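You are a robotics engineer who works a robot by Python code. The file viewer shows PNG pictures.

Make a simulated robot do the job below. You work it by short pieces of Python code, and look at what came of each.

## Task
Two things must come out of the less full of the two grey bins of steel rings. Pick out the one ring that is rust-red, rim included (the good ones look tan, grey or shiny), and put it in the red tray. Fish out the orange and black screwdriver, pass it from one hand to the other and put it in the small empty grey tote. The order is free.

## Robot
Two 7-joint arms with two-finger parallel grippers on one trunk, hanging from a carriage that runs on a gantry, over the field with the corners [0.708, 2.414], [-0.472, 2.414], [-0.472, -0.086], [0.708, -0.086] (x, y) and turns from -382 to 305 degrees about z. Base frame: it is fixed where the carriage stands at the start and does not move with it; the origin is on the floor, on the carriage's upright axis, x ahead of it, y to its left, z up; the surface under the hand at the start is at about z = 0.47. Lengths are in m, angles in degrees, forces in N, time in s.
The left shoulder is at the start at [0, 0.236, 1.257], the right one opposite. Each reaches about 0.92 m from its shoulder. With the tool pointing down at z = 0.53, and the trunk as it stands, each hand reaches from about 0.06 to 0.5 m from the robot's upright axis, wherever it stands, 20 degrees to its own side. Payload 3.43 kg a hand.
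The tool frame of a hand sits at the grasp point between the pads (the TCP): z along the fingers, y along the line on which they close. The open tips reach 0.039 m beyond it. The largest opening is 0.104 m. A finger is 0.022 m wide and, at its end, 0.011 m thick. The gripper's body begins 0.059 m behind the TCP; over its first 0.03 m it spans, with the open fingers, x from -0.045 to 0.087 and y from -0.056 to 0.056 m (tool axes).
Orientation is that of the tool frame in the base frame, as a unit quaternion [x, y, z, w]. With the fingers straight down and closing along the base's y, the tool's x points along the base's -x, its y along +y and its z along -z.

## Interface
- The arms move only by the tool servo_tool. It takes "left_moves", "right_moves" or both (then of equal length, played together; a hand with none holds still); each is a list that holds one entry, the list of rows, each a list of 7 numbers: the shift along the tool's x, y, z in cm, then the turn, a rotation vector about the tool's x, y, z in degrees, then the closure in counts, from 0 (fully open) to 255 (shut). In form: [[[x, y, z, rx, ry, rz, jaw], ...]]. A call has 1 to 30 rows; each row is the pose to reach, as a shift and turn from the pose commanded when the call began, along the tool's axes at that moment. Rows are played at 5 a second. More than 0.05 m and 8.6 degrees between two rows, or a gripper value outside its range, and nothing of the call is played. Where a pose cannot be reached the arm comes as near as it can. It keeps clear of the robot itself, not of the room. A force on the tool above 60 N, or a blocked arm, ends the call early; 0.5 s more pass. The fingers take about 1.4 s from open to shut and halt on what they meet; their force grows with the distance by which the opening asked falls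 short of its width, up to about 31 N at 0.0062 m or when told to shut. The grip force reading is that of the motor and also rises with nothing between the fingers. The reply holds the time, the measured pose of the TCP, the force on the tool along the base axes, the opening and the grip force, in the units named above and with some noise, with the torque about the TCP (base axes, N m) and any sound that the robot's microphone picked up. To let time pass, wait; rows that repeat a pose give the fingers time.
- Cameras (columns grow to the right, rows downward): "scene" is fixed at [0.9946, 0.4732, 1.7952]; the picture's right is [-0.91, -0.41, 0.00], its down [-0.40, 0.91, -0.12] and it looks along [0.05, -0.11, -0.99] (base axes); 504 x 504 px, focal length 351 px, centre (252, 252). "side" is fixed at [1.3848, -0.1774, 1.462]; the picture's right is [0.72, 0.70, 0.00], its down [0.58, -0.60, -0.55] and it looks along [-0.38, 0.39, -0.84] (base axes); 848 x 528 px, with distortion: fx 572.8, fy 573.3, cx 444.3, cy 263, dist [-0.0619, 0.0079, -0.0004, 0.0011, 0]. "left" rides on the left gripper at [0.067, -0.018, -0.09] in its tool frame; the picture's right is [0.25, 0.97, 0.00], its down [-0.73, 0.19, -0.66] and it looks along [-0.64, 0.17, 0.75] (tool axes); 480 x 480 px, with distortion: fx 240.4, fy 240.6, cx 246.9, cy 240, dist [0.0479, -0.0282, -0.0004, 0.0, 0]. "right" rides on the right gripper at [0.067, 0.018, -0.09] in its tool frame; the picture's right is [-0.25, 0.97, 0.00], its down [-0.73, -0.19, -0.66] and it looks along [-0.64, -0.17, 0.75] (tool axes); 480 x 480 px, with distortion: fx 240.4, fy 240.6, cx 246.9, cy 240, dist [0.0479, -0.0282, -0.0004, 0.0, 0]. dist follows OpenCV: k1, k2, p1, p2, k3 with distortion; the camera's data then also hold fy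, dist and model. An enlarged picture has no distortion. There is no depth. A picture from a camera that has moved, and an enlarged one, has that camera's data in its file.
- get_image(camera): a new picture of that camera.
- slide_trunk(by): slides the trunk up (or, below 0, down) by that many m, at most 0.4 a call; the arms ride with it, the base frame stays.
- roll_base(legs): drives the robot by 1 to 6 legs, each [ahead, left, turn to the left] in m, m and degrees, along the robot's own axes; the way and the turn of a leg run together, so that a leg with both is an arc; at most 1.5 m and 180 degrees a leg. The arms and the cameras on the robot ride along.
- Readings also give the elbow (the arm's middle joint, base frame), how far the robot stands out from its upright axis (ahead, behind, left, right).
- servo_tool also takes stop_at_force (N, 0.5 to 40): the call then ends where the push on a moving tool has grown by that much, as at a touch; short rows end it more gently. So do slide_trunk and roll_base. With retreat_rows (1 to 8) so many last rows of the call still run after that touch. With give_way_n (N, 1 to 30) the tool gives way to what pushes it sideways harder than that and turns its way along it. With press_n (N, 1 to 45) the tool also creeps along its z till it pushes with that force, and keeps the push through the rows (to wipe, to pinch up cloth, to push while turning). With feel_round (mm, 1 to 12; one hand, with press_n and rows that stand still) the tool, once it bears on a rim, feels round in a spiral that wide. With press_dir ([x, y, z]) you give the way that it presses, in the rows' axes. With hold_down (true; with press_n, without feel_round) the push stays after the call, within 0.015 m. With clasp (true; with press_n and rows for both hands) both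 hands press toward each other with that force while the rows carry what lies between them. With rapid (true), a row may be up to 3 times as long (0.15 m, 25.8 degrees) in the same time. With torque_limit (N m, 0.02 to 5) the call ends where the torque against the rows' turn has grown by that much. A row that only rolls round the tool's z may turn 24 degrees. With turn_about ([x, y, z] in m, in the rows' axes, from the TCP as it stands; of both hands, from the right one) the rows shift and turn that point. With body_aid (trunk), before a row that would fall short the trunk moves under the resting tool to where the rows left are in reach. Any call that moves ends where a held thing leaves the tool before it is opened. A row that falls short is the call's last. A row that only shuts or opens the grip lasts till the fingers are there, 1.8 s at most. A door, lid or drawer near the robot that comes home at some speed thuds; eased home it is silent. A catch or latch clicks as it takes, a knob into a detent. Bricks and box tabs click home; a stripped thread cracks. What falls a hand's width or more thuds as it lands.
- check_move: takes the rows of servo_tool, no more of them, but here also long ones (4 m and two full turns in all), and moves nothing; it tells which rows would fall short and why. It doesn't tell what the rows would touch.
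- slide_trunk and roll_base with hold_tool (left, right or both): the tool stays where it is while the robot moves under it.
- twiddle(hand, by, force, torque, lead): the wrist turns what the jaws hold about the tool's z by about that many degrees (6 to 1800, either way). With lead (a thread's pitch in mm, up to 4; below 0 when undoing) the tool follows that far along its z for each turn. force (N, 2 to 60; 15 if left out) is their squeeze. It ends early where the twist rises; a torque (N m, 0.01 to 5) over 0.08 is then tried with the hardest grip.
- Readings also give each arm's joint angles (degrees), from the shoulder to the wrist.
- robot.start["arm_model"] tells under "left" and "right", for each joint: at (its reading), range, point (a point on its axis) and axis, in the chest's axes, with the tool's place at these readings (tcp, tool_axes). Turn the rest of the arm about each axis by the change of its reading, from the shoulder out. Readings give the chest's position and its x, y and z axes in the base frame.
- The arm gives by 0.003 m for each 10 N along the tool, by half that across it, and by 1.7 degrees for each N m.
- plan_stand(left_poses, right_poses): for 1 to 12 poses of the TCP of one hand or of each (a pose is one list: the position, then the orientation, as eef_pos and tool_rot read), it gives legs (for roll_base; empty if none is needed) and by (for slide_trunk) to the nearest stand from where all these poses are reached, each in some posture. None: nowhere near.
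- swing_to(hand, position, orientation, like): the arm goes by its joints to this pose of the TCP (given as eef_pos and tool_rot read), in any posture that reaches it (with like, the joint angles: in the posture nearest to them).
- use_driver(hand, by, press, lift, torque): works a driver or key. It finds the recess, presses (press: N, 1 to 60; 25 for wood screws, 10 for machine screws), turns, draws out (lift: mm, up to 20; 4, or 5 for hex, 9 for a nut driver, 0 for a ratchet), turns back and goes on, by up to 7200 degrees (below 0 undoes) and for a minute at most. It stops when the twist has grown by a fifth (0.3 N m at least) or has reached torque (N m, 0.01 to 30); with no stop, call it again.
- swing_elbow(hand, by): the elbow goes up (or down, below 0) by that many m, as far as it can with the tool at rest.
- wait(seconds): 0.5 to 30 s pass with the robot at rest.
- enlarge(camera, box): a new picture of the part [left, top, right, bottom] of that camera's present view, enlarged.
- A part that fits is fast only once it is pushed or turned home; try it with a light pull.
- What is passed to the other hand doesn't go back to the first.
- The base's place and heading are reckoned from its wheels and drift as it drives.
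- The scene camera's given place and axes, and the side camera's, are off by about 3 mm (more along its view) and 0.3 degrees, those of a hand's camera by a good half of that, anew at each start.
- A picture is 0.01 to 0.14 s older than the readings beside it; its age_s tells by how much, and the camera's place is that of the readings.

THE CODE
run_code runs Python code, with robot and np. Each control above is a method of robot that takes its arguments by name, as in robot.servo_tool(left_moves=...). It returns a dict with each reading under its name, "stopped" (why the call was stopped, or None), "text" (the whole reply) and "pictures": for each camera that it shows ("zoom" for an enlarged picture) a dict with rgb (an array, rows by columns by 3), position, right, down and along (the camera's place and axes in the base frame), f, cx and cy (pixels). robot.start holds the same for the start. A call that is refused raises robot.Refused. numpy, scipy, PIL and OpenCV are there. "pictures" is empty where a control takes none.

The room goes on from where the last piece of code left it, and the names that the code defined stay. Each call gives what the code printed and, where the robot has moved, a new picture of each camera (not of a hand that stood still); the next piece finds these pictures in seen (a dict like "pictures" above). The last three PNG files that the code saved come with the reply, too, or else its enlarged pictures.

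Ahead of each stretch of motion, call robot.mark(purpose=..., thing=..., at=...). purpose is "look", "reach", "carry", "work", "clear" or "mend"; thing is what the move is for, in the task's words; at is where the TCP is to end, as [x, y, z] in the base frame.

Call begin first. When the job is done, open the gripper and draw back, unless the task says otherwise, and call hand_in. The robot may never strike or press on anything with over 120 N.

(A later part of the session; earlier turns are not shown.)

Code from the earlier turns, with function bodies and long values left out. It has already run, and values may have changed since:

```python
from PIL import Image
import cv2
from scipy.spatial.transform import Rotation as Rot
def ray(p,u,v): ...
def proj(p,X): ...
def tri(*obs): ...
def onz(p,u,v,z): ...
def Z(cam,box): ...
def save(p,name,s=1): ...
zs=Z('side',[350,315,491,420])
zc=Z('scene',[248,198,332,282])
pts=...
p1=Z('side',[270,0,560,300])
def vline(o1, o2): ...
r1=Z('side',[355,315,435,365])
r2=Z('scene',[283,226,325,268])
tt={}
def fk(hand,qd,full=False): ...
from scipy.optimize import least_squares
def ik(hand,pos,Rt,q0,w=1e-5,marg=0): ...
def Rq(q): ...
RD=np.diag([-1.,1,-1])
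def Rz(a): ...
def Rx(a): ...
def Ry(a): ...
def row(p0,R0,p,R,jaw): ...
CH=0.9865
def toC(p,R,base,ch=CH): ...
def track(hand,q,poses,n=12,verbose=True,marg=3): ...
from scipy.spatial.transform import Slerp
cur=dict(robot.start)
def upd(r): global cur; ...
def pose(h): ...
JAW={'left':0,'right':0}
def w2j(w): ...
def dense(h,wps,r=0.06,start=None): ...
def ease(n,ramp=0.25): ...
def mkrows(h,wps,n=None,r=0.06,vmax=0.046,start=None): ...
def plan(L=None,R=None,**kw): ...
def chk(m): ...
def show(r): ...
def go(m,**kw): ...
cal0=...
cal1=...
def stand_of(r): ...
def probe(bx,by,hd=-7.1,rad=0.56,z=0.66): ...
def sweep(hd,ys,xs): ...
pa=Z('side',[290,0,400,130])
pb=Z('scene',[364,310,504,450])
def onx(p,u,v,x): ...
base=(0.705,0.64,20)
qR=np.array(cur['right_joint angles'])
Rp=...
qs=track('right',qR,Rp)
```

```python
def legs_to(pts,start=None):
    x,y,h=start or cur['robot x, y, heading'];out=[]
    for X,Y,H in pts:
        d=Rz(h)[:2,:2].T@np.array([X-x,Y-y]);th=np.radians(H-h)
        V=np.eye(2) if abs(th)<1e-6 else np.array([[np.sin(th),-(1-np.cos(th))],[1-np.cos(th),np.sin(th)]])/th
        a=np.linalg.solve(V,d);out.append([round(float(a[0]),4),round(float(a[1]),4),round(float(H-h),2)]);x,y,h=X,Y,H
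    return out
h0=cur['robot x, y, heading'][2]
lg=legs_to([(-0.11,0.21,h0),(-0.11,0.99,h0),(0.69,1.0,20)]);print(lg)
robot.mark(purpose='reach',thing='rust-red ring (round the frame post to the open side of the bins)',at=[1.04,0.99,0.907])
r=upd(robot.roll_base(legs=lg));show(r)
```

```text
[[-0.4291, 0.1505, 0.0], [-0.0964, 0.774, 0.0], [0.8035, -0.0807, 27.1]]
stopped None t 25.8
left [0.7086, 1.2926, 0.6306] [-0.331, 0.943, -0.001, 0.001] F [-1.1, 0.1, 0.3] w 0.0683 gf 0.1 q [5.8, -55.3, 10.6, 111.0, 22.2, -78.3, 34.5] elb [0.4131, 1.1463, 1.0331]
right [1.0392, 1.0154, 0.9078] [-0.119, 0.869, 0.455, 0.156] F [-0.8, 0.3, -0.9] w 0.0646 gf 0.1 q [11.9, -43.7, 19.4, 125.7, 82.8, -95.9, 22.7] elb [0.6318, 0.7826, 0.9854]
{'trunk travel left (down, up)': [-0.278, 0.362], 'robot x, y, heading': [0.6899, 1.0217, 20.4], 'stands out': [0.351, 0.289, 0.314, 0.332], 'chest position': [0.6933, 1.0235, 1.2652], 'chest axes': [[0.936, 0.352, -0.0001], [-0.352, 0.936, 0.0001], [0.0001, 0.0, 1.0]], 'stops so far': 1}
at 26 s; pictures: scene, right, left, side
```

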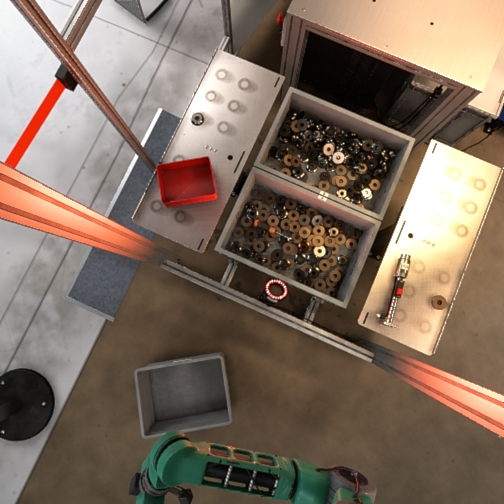

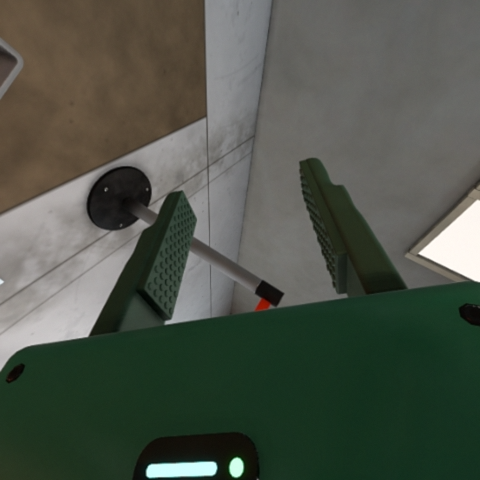

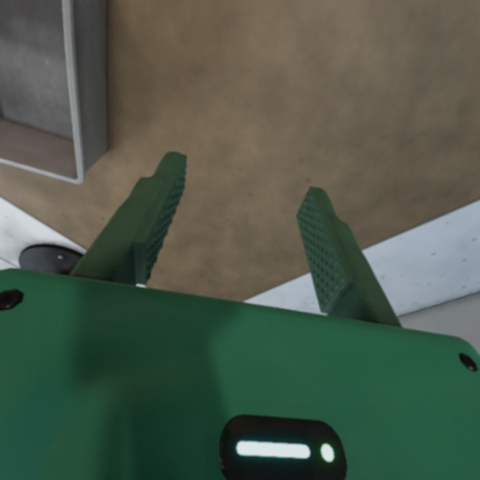

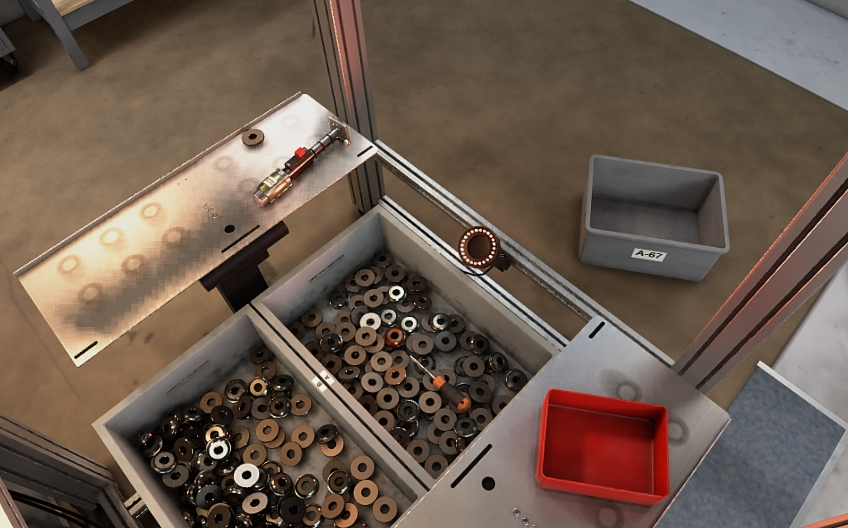

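```python
print('left sees b at',proj(seen['left'],tt['b']),'->',onz(seen['left'],78,177,0.179),'true',tt['b'])
print('right sees b at',proj(seen['right'],tt['b']),'->',onz(seen['right'],17,60,0.179))
la=Z('left',[0,80,140,220]);ra=Z('right',[0,10,100,110])
def mark_pts(p,X,name,s=1):
    im=p['rgb'].copy()
    if s!=1:im=cv2.resize(im,None,fx=s,fy=s,interpolation=cv2.INTER_CUBIC)
    for u,v in proj(p,X):
        if abs(u)<5000 and abs(v)<5000:cv2.drawMarker(im,(int(round((u+.5)*s-.5)),int(round((v+.5)*s-.5))),(0,255,255),cv2.MARKER_CROSS,10,1)
    Image.fromarray(im).save(name)
mark_pts(la,[tt['b'],tt['floor_b']],'a.png');mark_pts(ra,[tt['b'],tt['floor_b']],'b.png')
```

```text
left sees b at [[ 77.0611 183.7382]] -> [1.1549 1.2151 0.179 ] true [1.1716 1.2232 0.1814]
right sees b at [[23.3883 61.2408]] -> [1.1678 1.2128 0.179 ]
at 26 s; pictures: a.png, b.png
```

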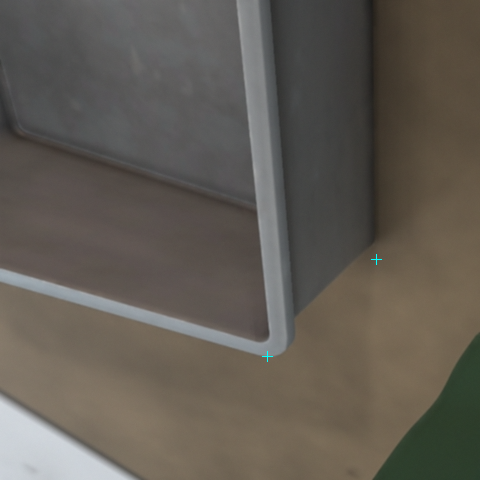

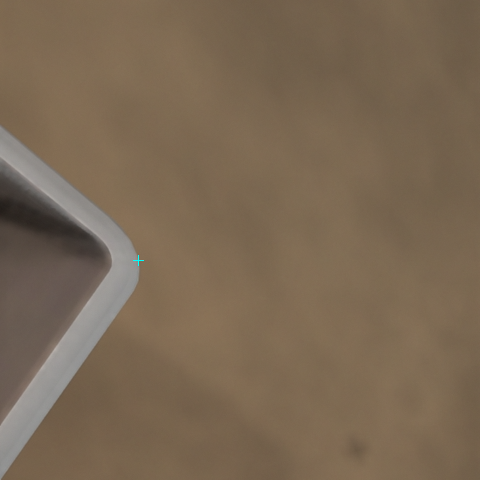

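```python
robot.mark(purpose='reach',thing='rust-red ring',at=[1.05,0.65,0.63])
r=upd(robot.slide_trunk(by=-0.275));show(r)
if r['stopped'] is None:
    lg=legs_to([(0.694,0.65,20)]);print(lg)
    r=upd(robot.roll_base(legs=lg));show(r)
```

```text
stopped None t 29.8
left [0.7093, 1.2925, 0.3576] [-0.332, 0.943, -0.001, 0.001] F [0.5, -1.4, -0.3] w 0.0683 gf 0.1 q [5.8, -55.1, 10.2, 111.3, 22.3, -78.4, 34.5] elb [0.4147, 1.146, 0.7566]
right [1.0395, 1.0163, 0.6331] [-0.119, 0.869, 0.455, 0.156] F [0.0, -0.3, -0.4] w 0.0646 gf 0.0 q [11.8, -43.6, 19.1, 125.9, 82.8, -95.9, 22.8] elb [0.6319, 0.7821, 0.7097]
{'trunk travel left (down, up)': [-0.003, 0.637], 'robot x, y, heading': [0.69, 1.0217, 20.4], 'stands out': [0.351, 0.289, 0.314, 0.332], 'chest position': [0.6932, 1.0233, 0.9892], 'chest axes': [[0.936, 0.352, 0.0], [-0.352, 0.936, 0.0], [0.0, 0.0, 1.0]], 'stops so far': 1}
[[-0.1246, -0.3502, -0.4]]
stopped None t 32.8
left [0.7191, 0.9173, 0.3571] [-0.328, 0.945, 0.0, 0.001] F [1.0, 0.0, 1.0] w 0.0683 gf 0.0 q [5.8, -55.1, 10.2, 111.2, 22.2, -78.3, 34.5] elb [0.4258, 0.7713, 0.7556]
right [1.0481, 0.6362, 0.6325] [-0.116, 0.868, 0.455, 0.158] F [-0.3, -0.7, 0.3] w 0.0646 gf 0.0 q [11.9, -43.5, 19.1, 125.9, 82.8, -95.9, 22.7] elb [0.6397, 0.4029, 0.7099]
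{'trunk travel left (down, up)': [-0.003, 0.637], 'robot x, y, heading': [0.7019, 0.6478, 19.9], 'stands out': [0.351, 0.289, 0.314, 0.332], 'chest position': [0.7018, 0.6469, 0.9898], 'chest axes': [[0.9389, 0.3441, 0.0002], [-0.3441, 0.9389, 0.0006], [0.0, -0.0006, 1.0]], 'stops so far': 1}
at 33 s; pictures: scene, right, left, side
```

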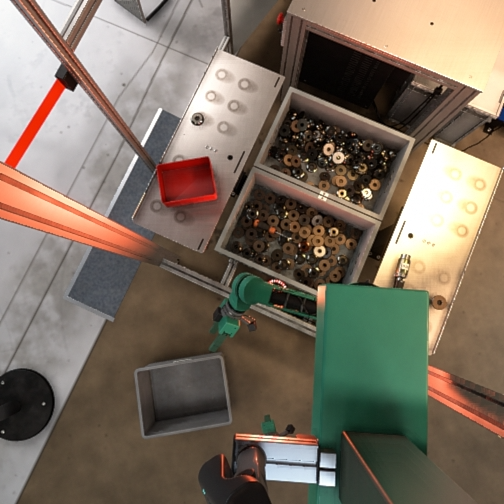

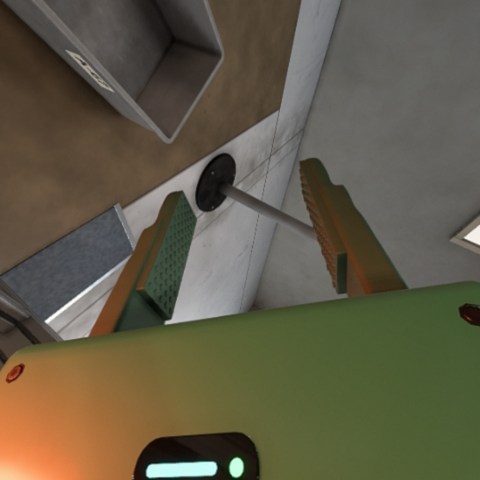

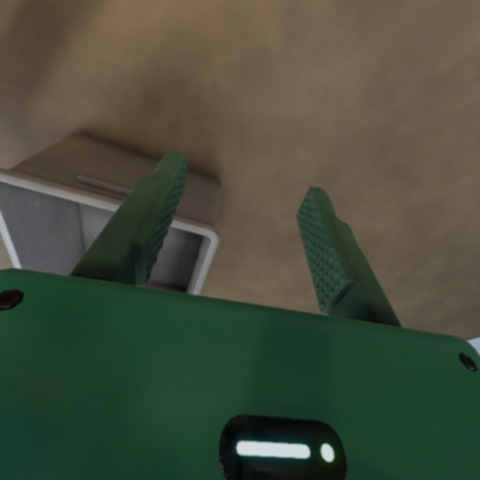

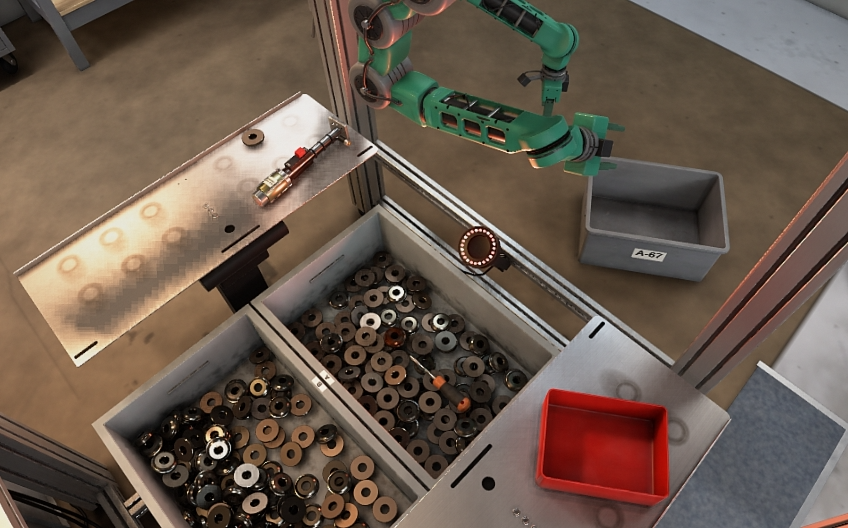

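```python
OFF=np.array([0.008,0.008,0])   # true = reported + OFF
ringW=np.array([0.8653,0.1795,0.1893])
pre=np.r_[(ringW-OFF)[:2],0.285]
p0,R0=pose('right');Rg=Rz(3)@RD
mid=Slerp([0,1],Rot.from_matrix([R0,Rg]))
m=plan(R=[([1.03,0.42,0.56],mid(0.6).as_matrix(),JAW['right']),([0.895,0.21,0.44],Rg,w2j(0.069)),(pre,Rg,w2j(0.069))],r=0.1)
t=chk(m)
if 'every row' in t:
    robot.mark(purpose='reach',thing='rust-red ring',at=list(map(float,np.r_[pre[:2],0.216])))
    r=go(m)
```

```text
18 rows: every row is in reach
stopped None t 36.9
left [0.7189, 0.9162, 0.3557] [-0.328, 0.945, 0.0, 0.001] F [0.4, 1.2, -0.5] w 0.0683 gf 0.1 q [5.8, -55.0, 10.2, 111.2, 22.2, -78.3, 34.4] elb [0.4258, 0.7713, 0.7556]
right [0.8577, 0.1706, 0.2851] [-0.025, 1.0, 0.001, 0.0] F [-0.3, -0.1, 0.8] w 0.0683 gf 0.0 q [93.5, -19.9, 1.2, 87.1, 23.1, -81.1, -53.0] elb [0.7622, 0.4953, 0.6721]
{'trunk travel left (down, up)': [-0.003, 0.637], 'robot x, y, heading': [0.7019, 0.6477, 19.9], 'stands out': [0.291, 0.289, 0.314, 0.561], 'chest position': [0.7012, 0.6446, 0.9885], 'chest axes': [[0.9389, 0.3441, 0.0], [-0.3441, 0.9389, 0.0], [0.0, 0.0, 1.0]], 'stops so far': 1}
at 37 s; pictures: scene, right, side
```

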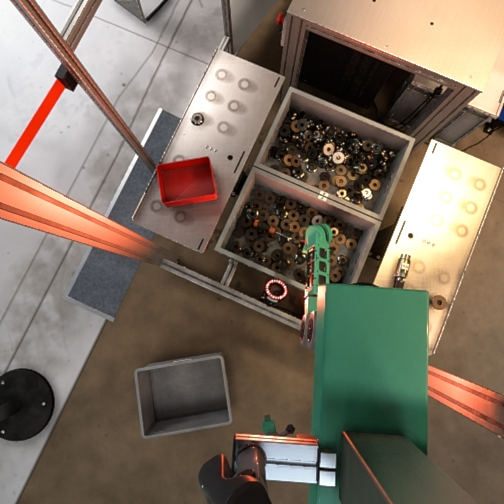

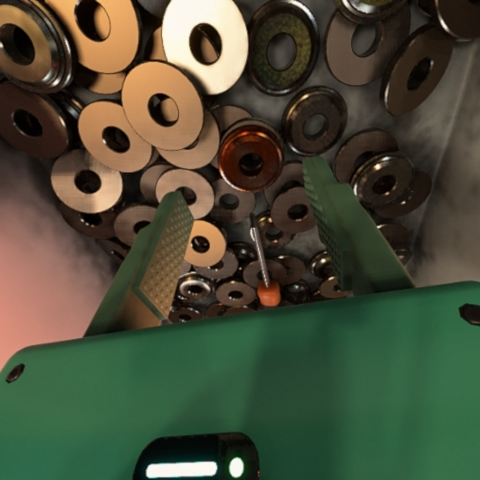

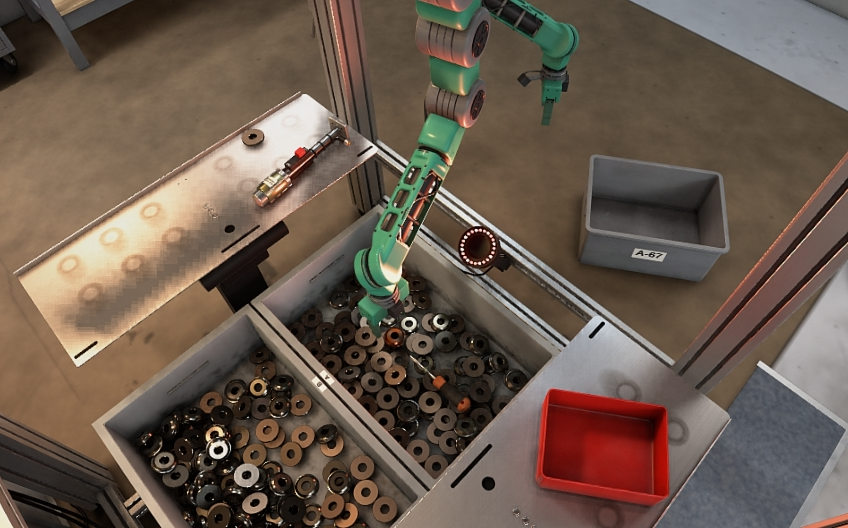

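```python
h1=Z('right',[150,70,350,270]);save(h1,'a.png',2)
hf=robot.get_image(camera='right')['pictures']['right'];save(hf,'b.png',2)
h2=Z('right',[205,110,295,200]);save(h2,'c.png',2)
P1=pose('right')
print({k:v for k,v in h1.items() if k!='rgb'})
```

```text
{'position': array([0.7906, 0.1845, 0.3736]), 'right': array([0.2031, 0.9792, 0.0001]), 'down': array([ 0.74  , -0.1536,  0.6548]), 'along': array([ 0.6412, -0.133 , -0.7558]), 'f': 581.4, 'cx': 232.5, 'cy': 405.6, 'age_s': 0.12}
at 37 s; pictures: a.png, b.png, c.png
```

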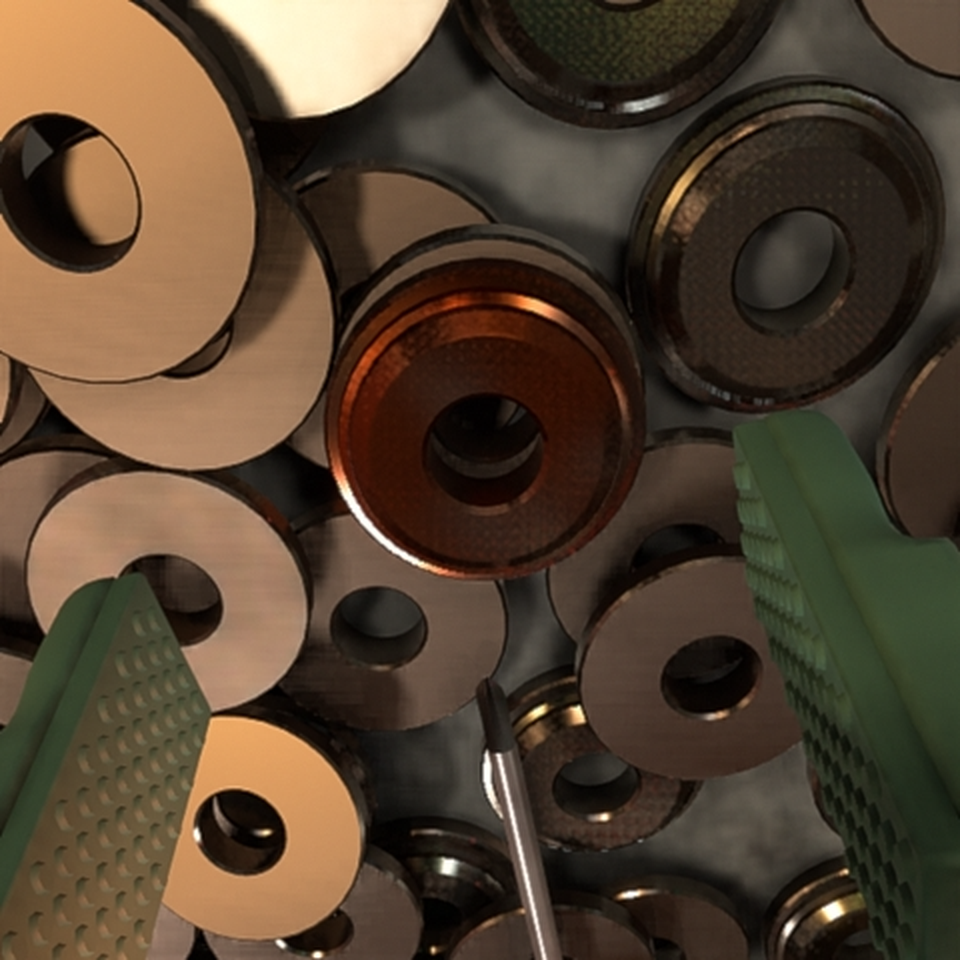

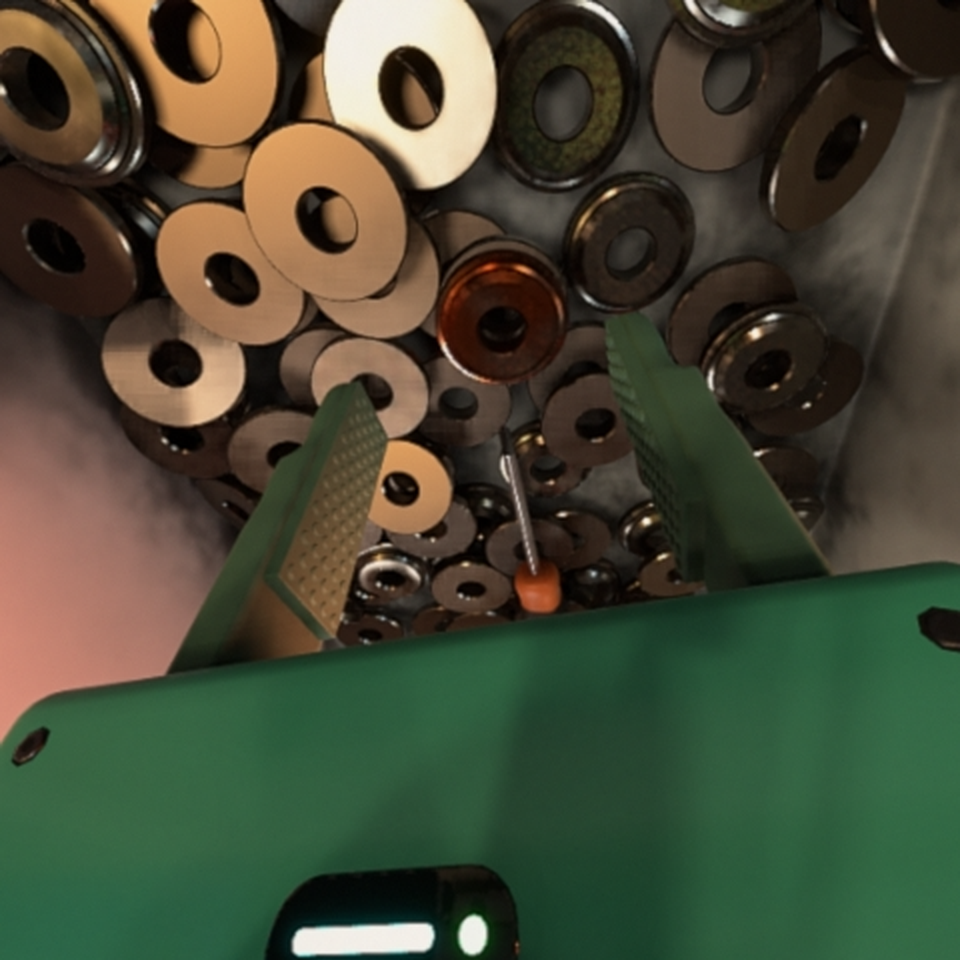

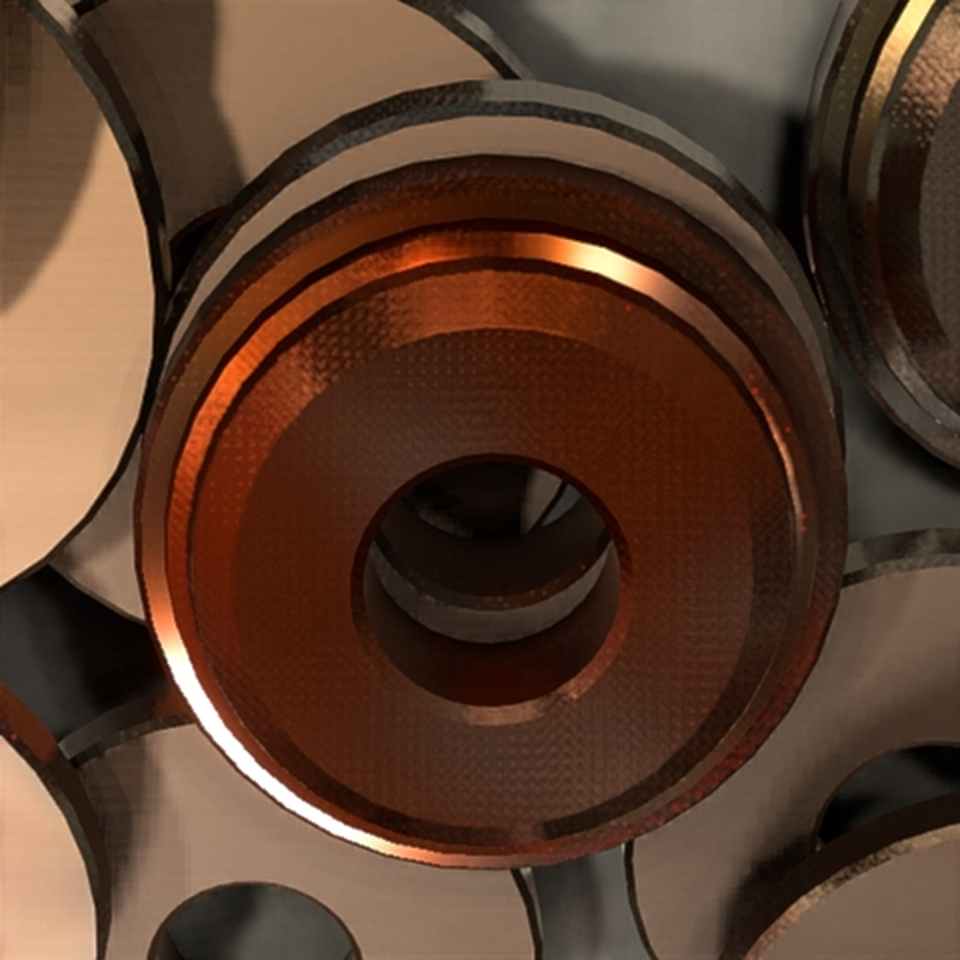

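```python
Wp={k:tri((zs,*a),(zc,b[0]/2,b[1]/2))[0] for k,(a,b) in pts.items()}
def u2(u,v):return (u+.5)/2-.5,(v+.5)/2-.5
obs=[(h1,'ring',486,453),(h1,'r2',793,272),(h1,'r7',378,627),(h1,'r1',711,677),(h1,'r4',240,831),(h1,'r10',597,785),(h1,'r8',68,192),(h1,'sd_tip',488,679),(hf,'r9',411,87),(hf,'r5',470,589),(hf,'r3',370,390)]
def moved(p,x):
    R=Rot.from_rotvec(x[3:6]).as_matrix();q=dict(p);q['position']=p['position']+x[:3]
    for k in('right','down','along'):q[k]=R@p[k]
    return q
def fit(obs,rotw=0.003/np.radians(1.0)):
    def f(x):
        e=[]
        for p,k,u,v in obs:
            o,d=ray(moved(p,x),*u2(u,v));X=Wp[k];e+=list((X-o)-d*((X-o)@d))
        return np.r_[e,rotw*x[3:6]*0.3]
    s=least_squares(f,np.zeros(6));print('shift',s.x[:3],'rot',np.degrees(s.x[3:]),'rms',np.sqrt(np.mean(s.fun**2)));return s.x
x1=fit(obs)
p,R=P1
print('cam in tool',R.T@(h1['position']-p))
# fingertip corners in tool frame at z=.039
for nm,uv in {'Lnear':(139,574),'Lfar':(210,713),'Rnear':(735,428),'Rfar':(744,572)}.items():
    o,d=ray(h1,*u2(*uv));o=R.T@(o-p);d=R.T@d;print(nm,o+d*(0.039-o[2])/d[2])
sz=Z('side',[345,285,445,355]);save(sz,'a.png')
f1=Z('right',[160,175,220,235]);f2=Z('right',[285,145,345,205]);save(f1,'b.png');save(f2,'c.png')
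```

```text
shift [-0.0068  0.0105 -0.0038] rot [-0.6957 -0.5397  0.0361] rms 0.0004432305510636861
cam in tool [ 0.0663  0.0174 -0.0885]
Lnear [ 0.007  -0.0399  0.039 ]
Lfar [-0.0149 -0.0397  0.039 ]
Rnear [0.0072 0.0332 0.039 ]
Rfar [-0.0114  0.0323  0.039 ]
at 37 s; pictures: a.png, b.png, c.png
```

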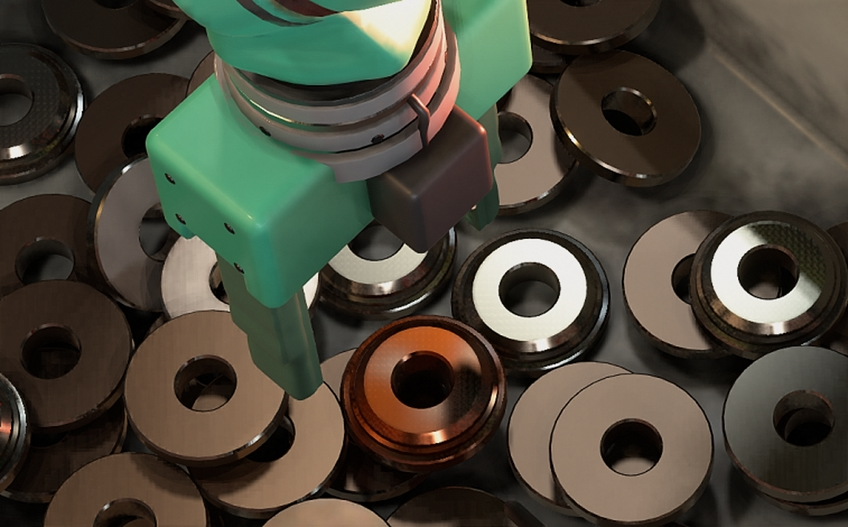

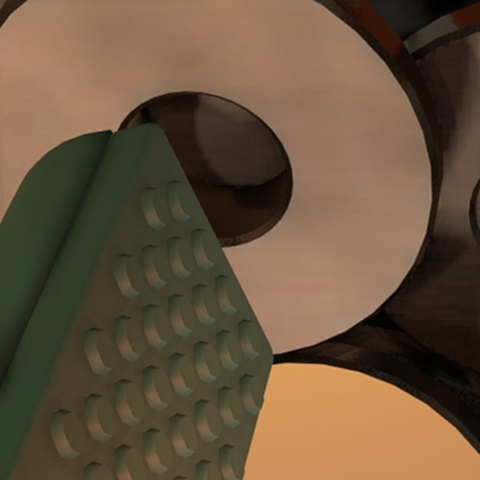

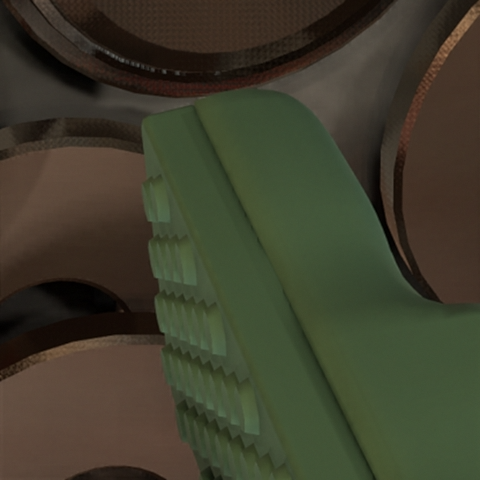

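```python
def camray(p,u,v):
    d=np.array([(u-p['cx'])/p['f'],(v-p['cy'])/p['f'],1]);return d
# nominal camera axes in tool frame
def axes_in_tool(p,R):return R.T@np.c_[p['right'],p['down'],p['along']]
A0=axes_in_tool(cal0['L1'],cal0['pose'][1]);print(A0, cal0['pose'][1].T@(cal0['L1']['position']-cal0['pose'][0]),cal1['pose'][1].T@(cal1['L1']['position']-cal1['pose'][0]),cal0['w'],cal1['w'])
def at1(A,p,u,v):
    d=A@camray(p,u,v);return d/d[2]
a0,b0=at1(A0,cal0['L1'],340,87),at1(A0,cal0['L2'],187,91)
a1,b1=at1(A0,cal1['L1'],305,99),at1(A0,cal1['L2'],183,85)
s0,s1=b0[1]-a0[1],b1[1]-a1[1];D=(0.1041-0.0683)/(s0-s1)
print('depth',D,'sep',s0*D,s1*D,'near corner',a0*D,b0*D,a1*D,b1*D,'far',at1(A0,cal0['L2'],122,203)*D,at1(A0,cal1['L2'],127,203)*D)
sep=s1*D
AR=axes_in_tool(f1,P1[1]);a,b=at1(AR,f1,155,123),at1(AR,f2,143,117);DR=sep/(b[1]-a[1]);c=at1(AR,f1,272,355)
print('right depth',DR,a*DR,b*DR,c*DR)
tipc=np.array([(a[0]+c[0])/2*DR,(a[1]+b[1])/2*DR,DR]);print('tip centre from camera (tool axes)',tipc)
hw=moved(h1,x1);Rw=Rot.from_rotvec(x1[3:]).as_matrix()@P1[1]
tipW=hw['position']+Rw@tipc;print('tip centre, world',tipW,'ring',Wp['ring'],'d',Wp['ring']-tipW)
tipW2=h1['position']+P1[1]@tipc;print('reported tip',tipW2,'FK tip',P1[0]+P1[1]@[0,0,0.039])
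# ring from its apparent size
for z in(0.185,0.189,0.193):
    L=onz(h1,*u2(326,430),z-0.009);Rr=onz(h1,*u2(645,400),z-0.009);print(z,onz(h1,*u2(486,453),z),np.linalg.norm(L-Rr))
# ring size in the fixed cameras
print(np.linalg.norm(onz(r1,306,240,0.18)-onz(r1,539,238,0.18)),np.linalg.norm(onz(r2,351/2,490/2,0.18)-onz(r2,636/2,500/2,0.18)))
# tips seen from the side camera
ptsT=[tipW+Rw@np.array([sx*0.009,sy*sep/2,0]) for sx in(-1,1) for sy in(-1,1)]
mark_pts(sz,ptsT+[Wp['ring']],'a.png',2)
```

```text
[[ 0.2529 -0.7285 -0.6366]
 [ 0.9675  0.1916  0.165 ]
 [ 0.0017 -0.6576  0.7534]] [ 0.0662 -0.0165 -0.0888] [ 0.0669 -0.0172 -0.0899] 0.1041 0.0683
depth 0.1471060630555319 sep 0.1187096905658459 0.08290969056584589 near corner [-0.0633 -0.0399  0.1471] [-0.0635  0.0788  0.1471] [-0.0664 -0.0214  0.1471] [-0.0668  0.0615  0.1471] far [-0.0876  0.0785  0.1471] [-0.092   0.0617  0.1471]
right depth 0.14532061421347936 [-0.0675 -0.065   0.1453] [-0.0671  0.0179  0.1453] [-0.0925 -0.0649  0.1453]
tip centre from camera (tool axes) [-0.08   -0.0236  0.1453]
tip centre, world [0.8662 0.174  0.2255] ring [0.8653 0.1795 0.1893] d [-0.0009  0.0055 -0.0362]
reported tip [0.8717 0.1653 0.2282] FK tip [0.8577 0.1707 0.2461]
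0.185 [0.8726 0.171  0.185 ] 0.05556312497706279
0.189 [0.8709 0.1713 0.189 ] 0.054438365362142485
0.193 [0.8691 0.1716 0.193 ] 0.05331360574722222
0.05479575265131817 0.05507637749679361
at 37 s; pictures: a.png
```

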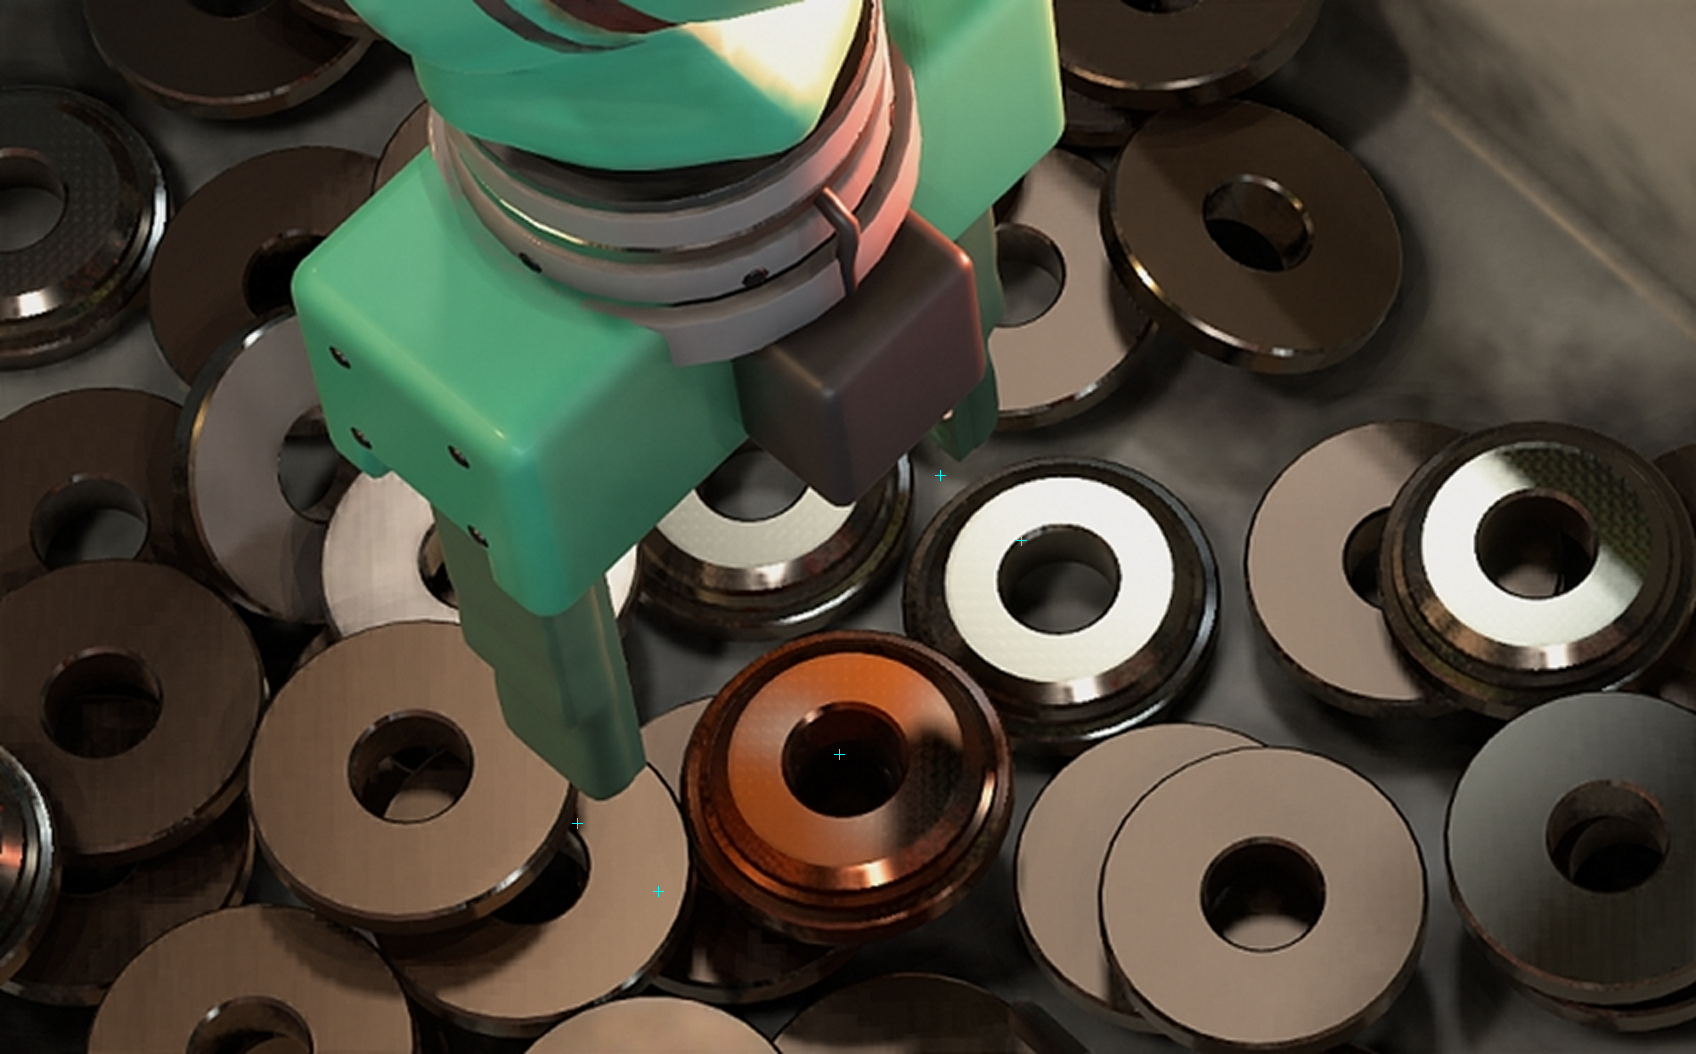

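```python
p,R=pose('right')
tgt=p+[0.0107,0.0035,-0.060]
m=plan(R=[(p+[0.009,0.003,-0.03],R,w2j(0.064)),(tgt,R,w2j(0.064))],n=5,r=0.02)
robot.mark(purpose='reach',thing='rust-red ring',at=list(map(float,tgt+[0,0,-0.016])))
r=go(m)
P2=pose('right')
g1=Z('right',[165,110,345,290]);save(g1,'a.png',2)
sz2=Z('side',[355,305,435,360]);save(sz2,'b.png',2)
```

```text
stopped None t 38.5
left [0.7189, 0.9165, 0.3557] [-0.328, 0.945, 0.0, 0.001] F [0.1, -0.1, -0.2] w 0.0683 gf 0.0 q [5.8, -55.0, 10.2, 111.2, 22.2, -78.3, 34.4] elb [0.4258, 0.7713, 0.7556]
right [0.8683, 0.1748, 0.2257] [-0.025, 1.0, 0.001, 0.0] F [-0.2, -0.4, -0.6] w 0.064 gf 0.1 q [91.1, -12.0, -2.7, 73.8, 19.1, -69.6, -54.6] elb [0.7712, 0.4599, 0.6658]
{'trunk travel left (down, up)': [-0.003, 0.637], 'robot x, y, heading': [0.7019, 0.6477, 19.9], 'stands out': [0.291, 0.289, 0.314, 0.561], 'chest position': [0.7011, 0.6448, 0.9885], 'chest axes': [[0.9389, 0.3441, 0.0], [-0.3441, 0.9389, 0.0002], [0.0, -0.0002, 1.0]], 'stops so far': 1}
at 38 s; pictures: scene, right, side, a.png, b.png
```

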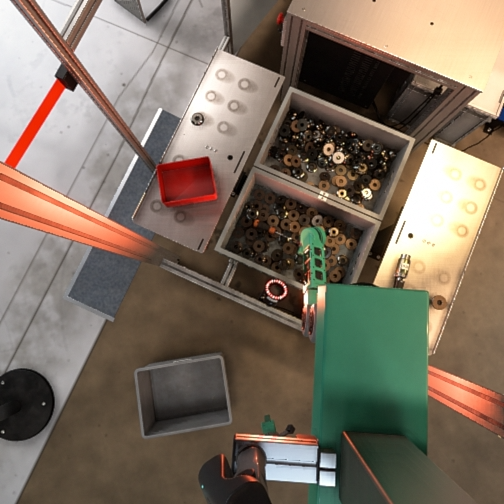

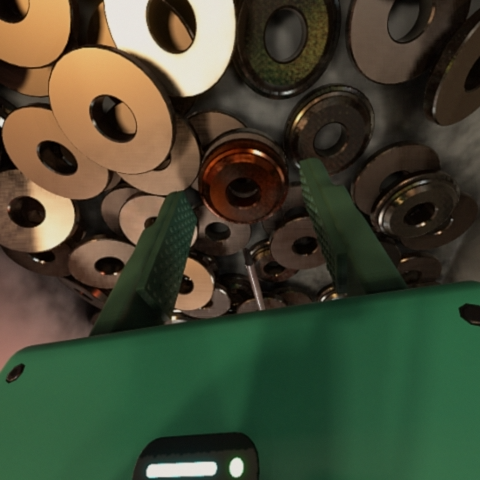

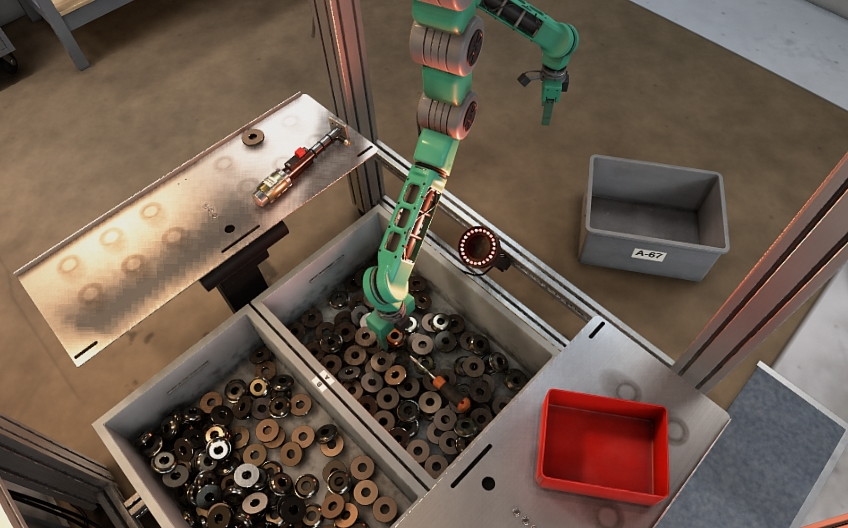

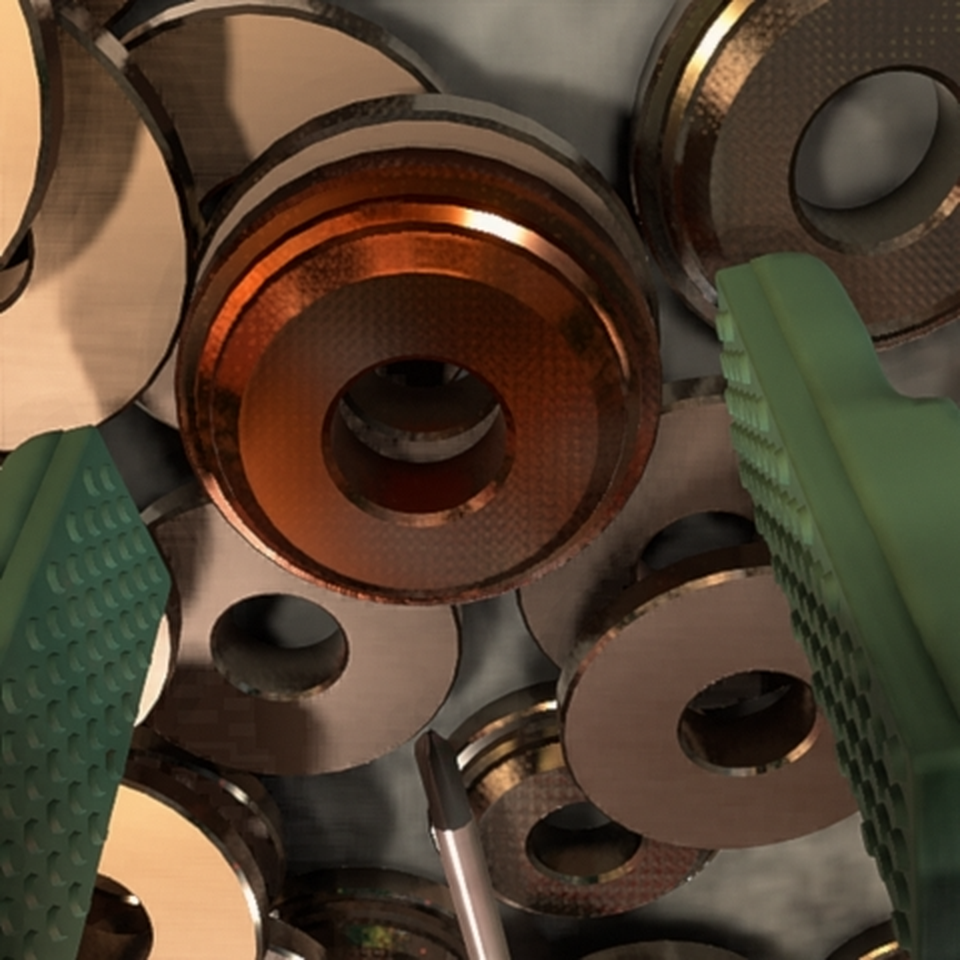

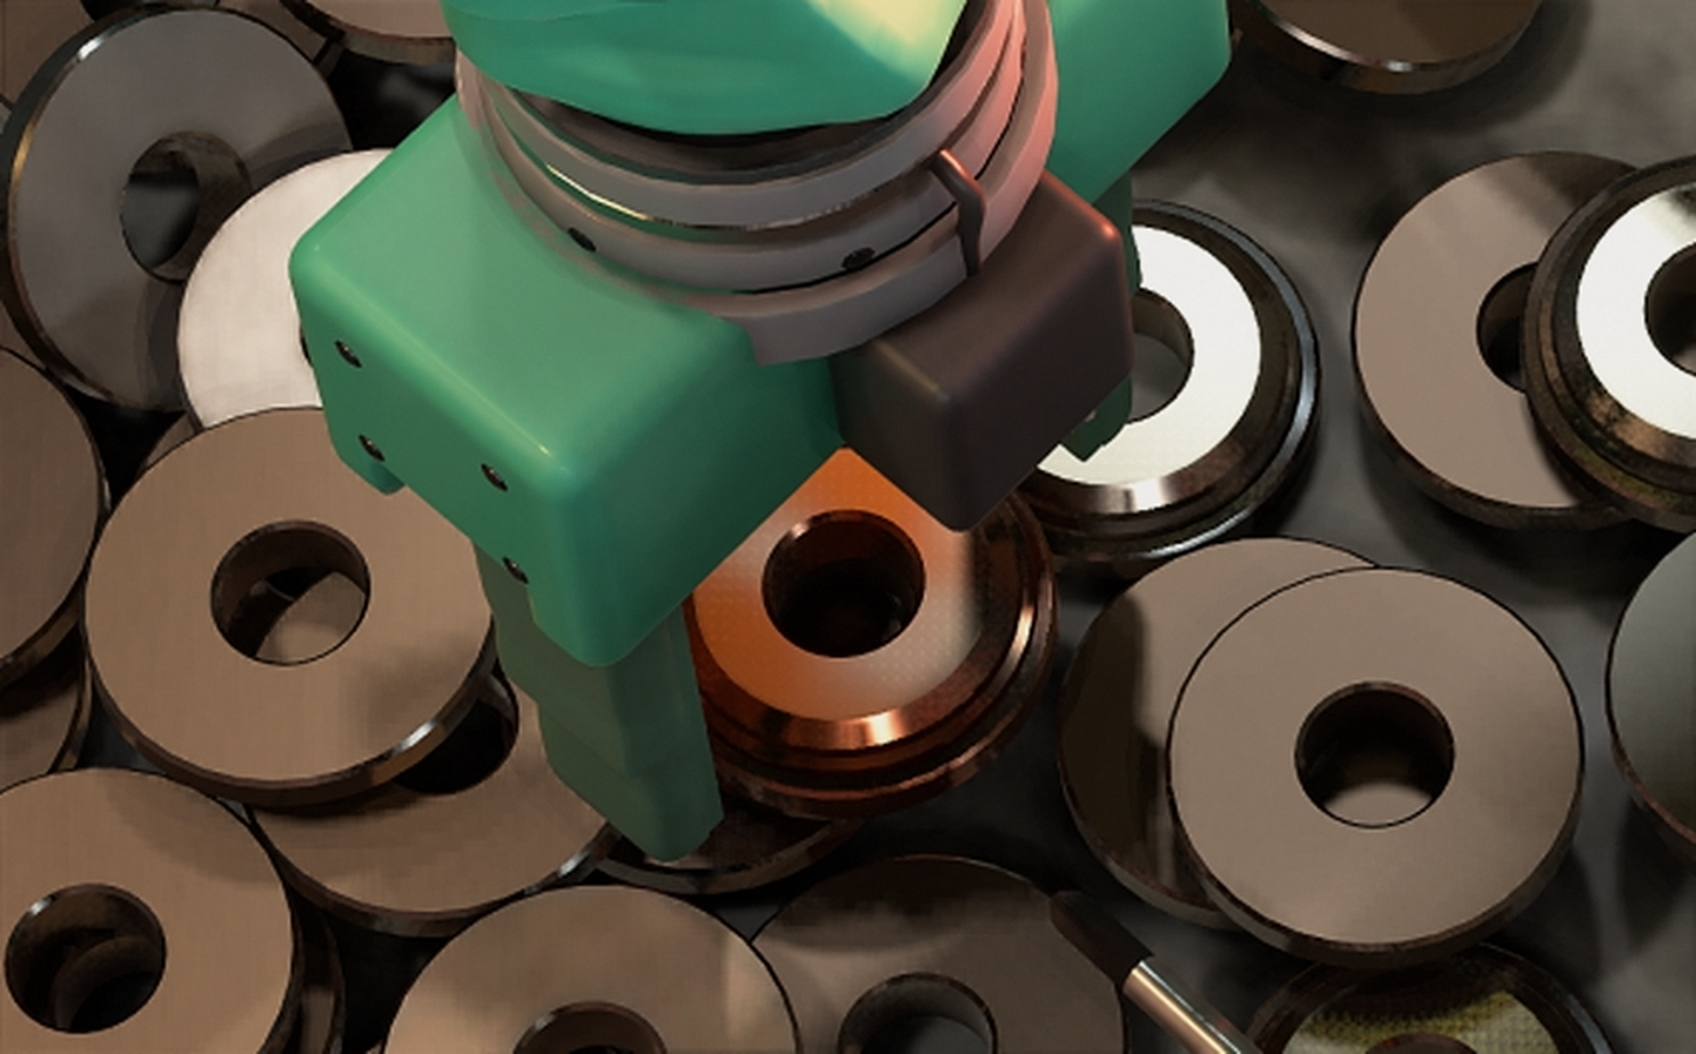

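```python
two={'ring':((486,453),(419,440)),'r2':((793,272),(886,160)),'r7':((378,627),(279,646)),'r1':((711,677),(750,722)),'r10':((597,785),(584,841)),'sd_tip':((488,679),(428,732))}
for k,(a,b) in two.items():print(k,*tri((h1,*u2(*a)),(g1,*u2(*b))),Wp[k])
obs2=[(g1,k,*b) for k,(a,b) in two.items()]
gf=seen['right']
obs2+=[(gf,'r8',2*113.5,2*118),(gf,'r9',2*171,2*22),(gf,'r4',2*185,2*284)]
x2=fit(obs2[:-1])
AR=axes_in_tool(g1,P2[1])
a,b,c=at1(AR,g1,*u2(95,427)),at1(AR,g1,*u2(716,270)),at1(AR,g1,*u2(170,579))
for bb in(0,0.001):
    D=(0.064+2*bb)/(b[1]-a[1]);tipc=np.array([(a[0]+c[0])/2*D,(a[1]+b[1])/2*D,D]);print(bb,'tip from cam',tipc,'reported',g1['position']+P2[1]@tipc,'world',moved(g1,x2)['position']+Rot.from_rotvec(x2[3:]).as_matrix()@P2[1]@tipc)
# +y finger's far tip corner seen by side camera and hand camera
print('side: +y finger corner',onz(sz2,*u2(1085,461),0.19),onz(sz2,*u2(1085,461),0.195),onz(sz2,*u2(1085,461),0.2))
print('side: -y finger corner',onz(sz2,*u2(722,818),0.19),onz(sz2,*u2(722,818),0.195),onz(sz2,*u2(722,818),0.2))
print('tri -y far corner',tri((sz2,*u2(722,818)),(moved(g1,x2),*u2(170,579))))
print('ring via side',onz(sz2,*u2(843,584),0.1893))
print('neighbour edge',[onz(g1,*u2(*uv),0.176) for uv in((188,280),(130,400),(40,450))])
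```

```text
ring [0.8734 0.1718 0.1842] [0.0009, 0.0009] [0.8653 0.1795 0.1893]
r2 [0.8519 0.2226 0.1883] [0.001, 0.001] [0.8554 0.2354 0.161 ]
r7 [0.9176 0.1399 0.1597] [0.0009, 0.0009] [0.9093 0.1484 0.1625]
r1 [0.9295 0.2069 0.1804] [0.0012, 0.0012] [0.9265 0.2139 0.1749]
r10 [0.9662 0.1803 0.1647] [0.0009, 0.0009] [0.9612 0.1873 0.1614]
sd_tip [0.9206 0.1629 0.1814] [0.0008, 0.0008] [0.9143 0.1698 0.1788]
shift [-0.0042  0.0065 -0.0036] rot [-0.1852  0.1217 -0.0762] rms 0.00031154973280706524
0 tip from cam [-0.0656 -0.019   0.1187] reported [0.8673 0.1742 0.196 ] world [0.8628 0.1803 0.1923]
0.001 tip from cam [-0.0676 -0.0196  0.1224] reported [0.8694 0.1737 0.1923] world [0.8649 0.1798 0.1886]
side: +y finger corner [0.8766 0.2133 0.19  ] [0.8786 0.2117 0.195 ] [0.8806 0.2102 0.2   ]
side: -y finger corner [0.88   0.1464 0.19  ] [0.8819 0.1451 0.195 ] [0.8839 0.1438 0.2   ]
tri -y far corner (array([0.8784, 0.1469, 0.1865]), [0.0004, 0.0004])
ring via side [0.8667 0.1796 0.1893]
neighbour edge [array([0.8535, 0.1507, 0.176 ]), array([0.8661, 0.1391, 0.176 ]), array([0.8703, 0.1259, 0.176 ])]
at 38 s; pictures: none, as the robot has not moved
```

```python
j=JAW['right']
rows=[[0,0,d/10,0,0,0,j] for d in(3,6,8.5,10.5,12,13,14,14.6)]
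robot.mark(purpose='reach',thing='rust-red ring',at=list(map(float,pose('right')[0]+[0,0,-0.0146])))
r=go({'right_moves':[rows]},stop_at_force=2.5)
P3=pose('right')
g2=Z('right',[165,110,345,290]);save(g2,'a.png',2)
sz3=Z('side',[355,305,435,360]);save(sz3,'b.png',2)
```

```text
stopped stopped in row 7 (right hand): the force on the tool changed by as much as was asked; the commanded pose now lies on the row's line, as far along as the tool got t 40.4
left [0.719, 0.9161, 0.3557] [-0.328, 0.945, 0.0, 0.001] F [0.2, -0.7, 0.9] w 0.0683 gf 0.1 q [5.8, -55.0, 10.2, 111.2, 22.2, -78.3, 34.4] elb [0.4258, 0.7713, 0.7556]
right [0.8689, 0.1737, 0.2139] [-0.024, 1.0, 0.001, -0.001] F [-0.4, 0.0, -0.2] w 0.064 gf 0.0 q [91.1, -10.1, -3.5, 70.8, 18.2, -67.1, -55.3] elb [0.7715, 0.4545, 0.6631]
{'trunk travel left (down, up)': [-0.003, 0.637], 'robot x, y, heading': [0.7019, 0.6477, 19.9], 'stands out': [0.291, 0.289, 0.314, 0.562], 'chest position': [0.7012, 0.6445, 0.9885], 'chest axes': [[0.9389, 0.3441, 0.0], [-0.3441, 0.9389, -0.0001], [0.0, 0.0001, 1.0]], 'stops so far': 1, 'stopped in row 7 (right hand)': "the force on the tool changed by as much as was asked; the commanded pose now lies on the row's line, as far along as the tool got"}
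at 40 s; pictures: scene, right, side, a.png, b.png
```

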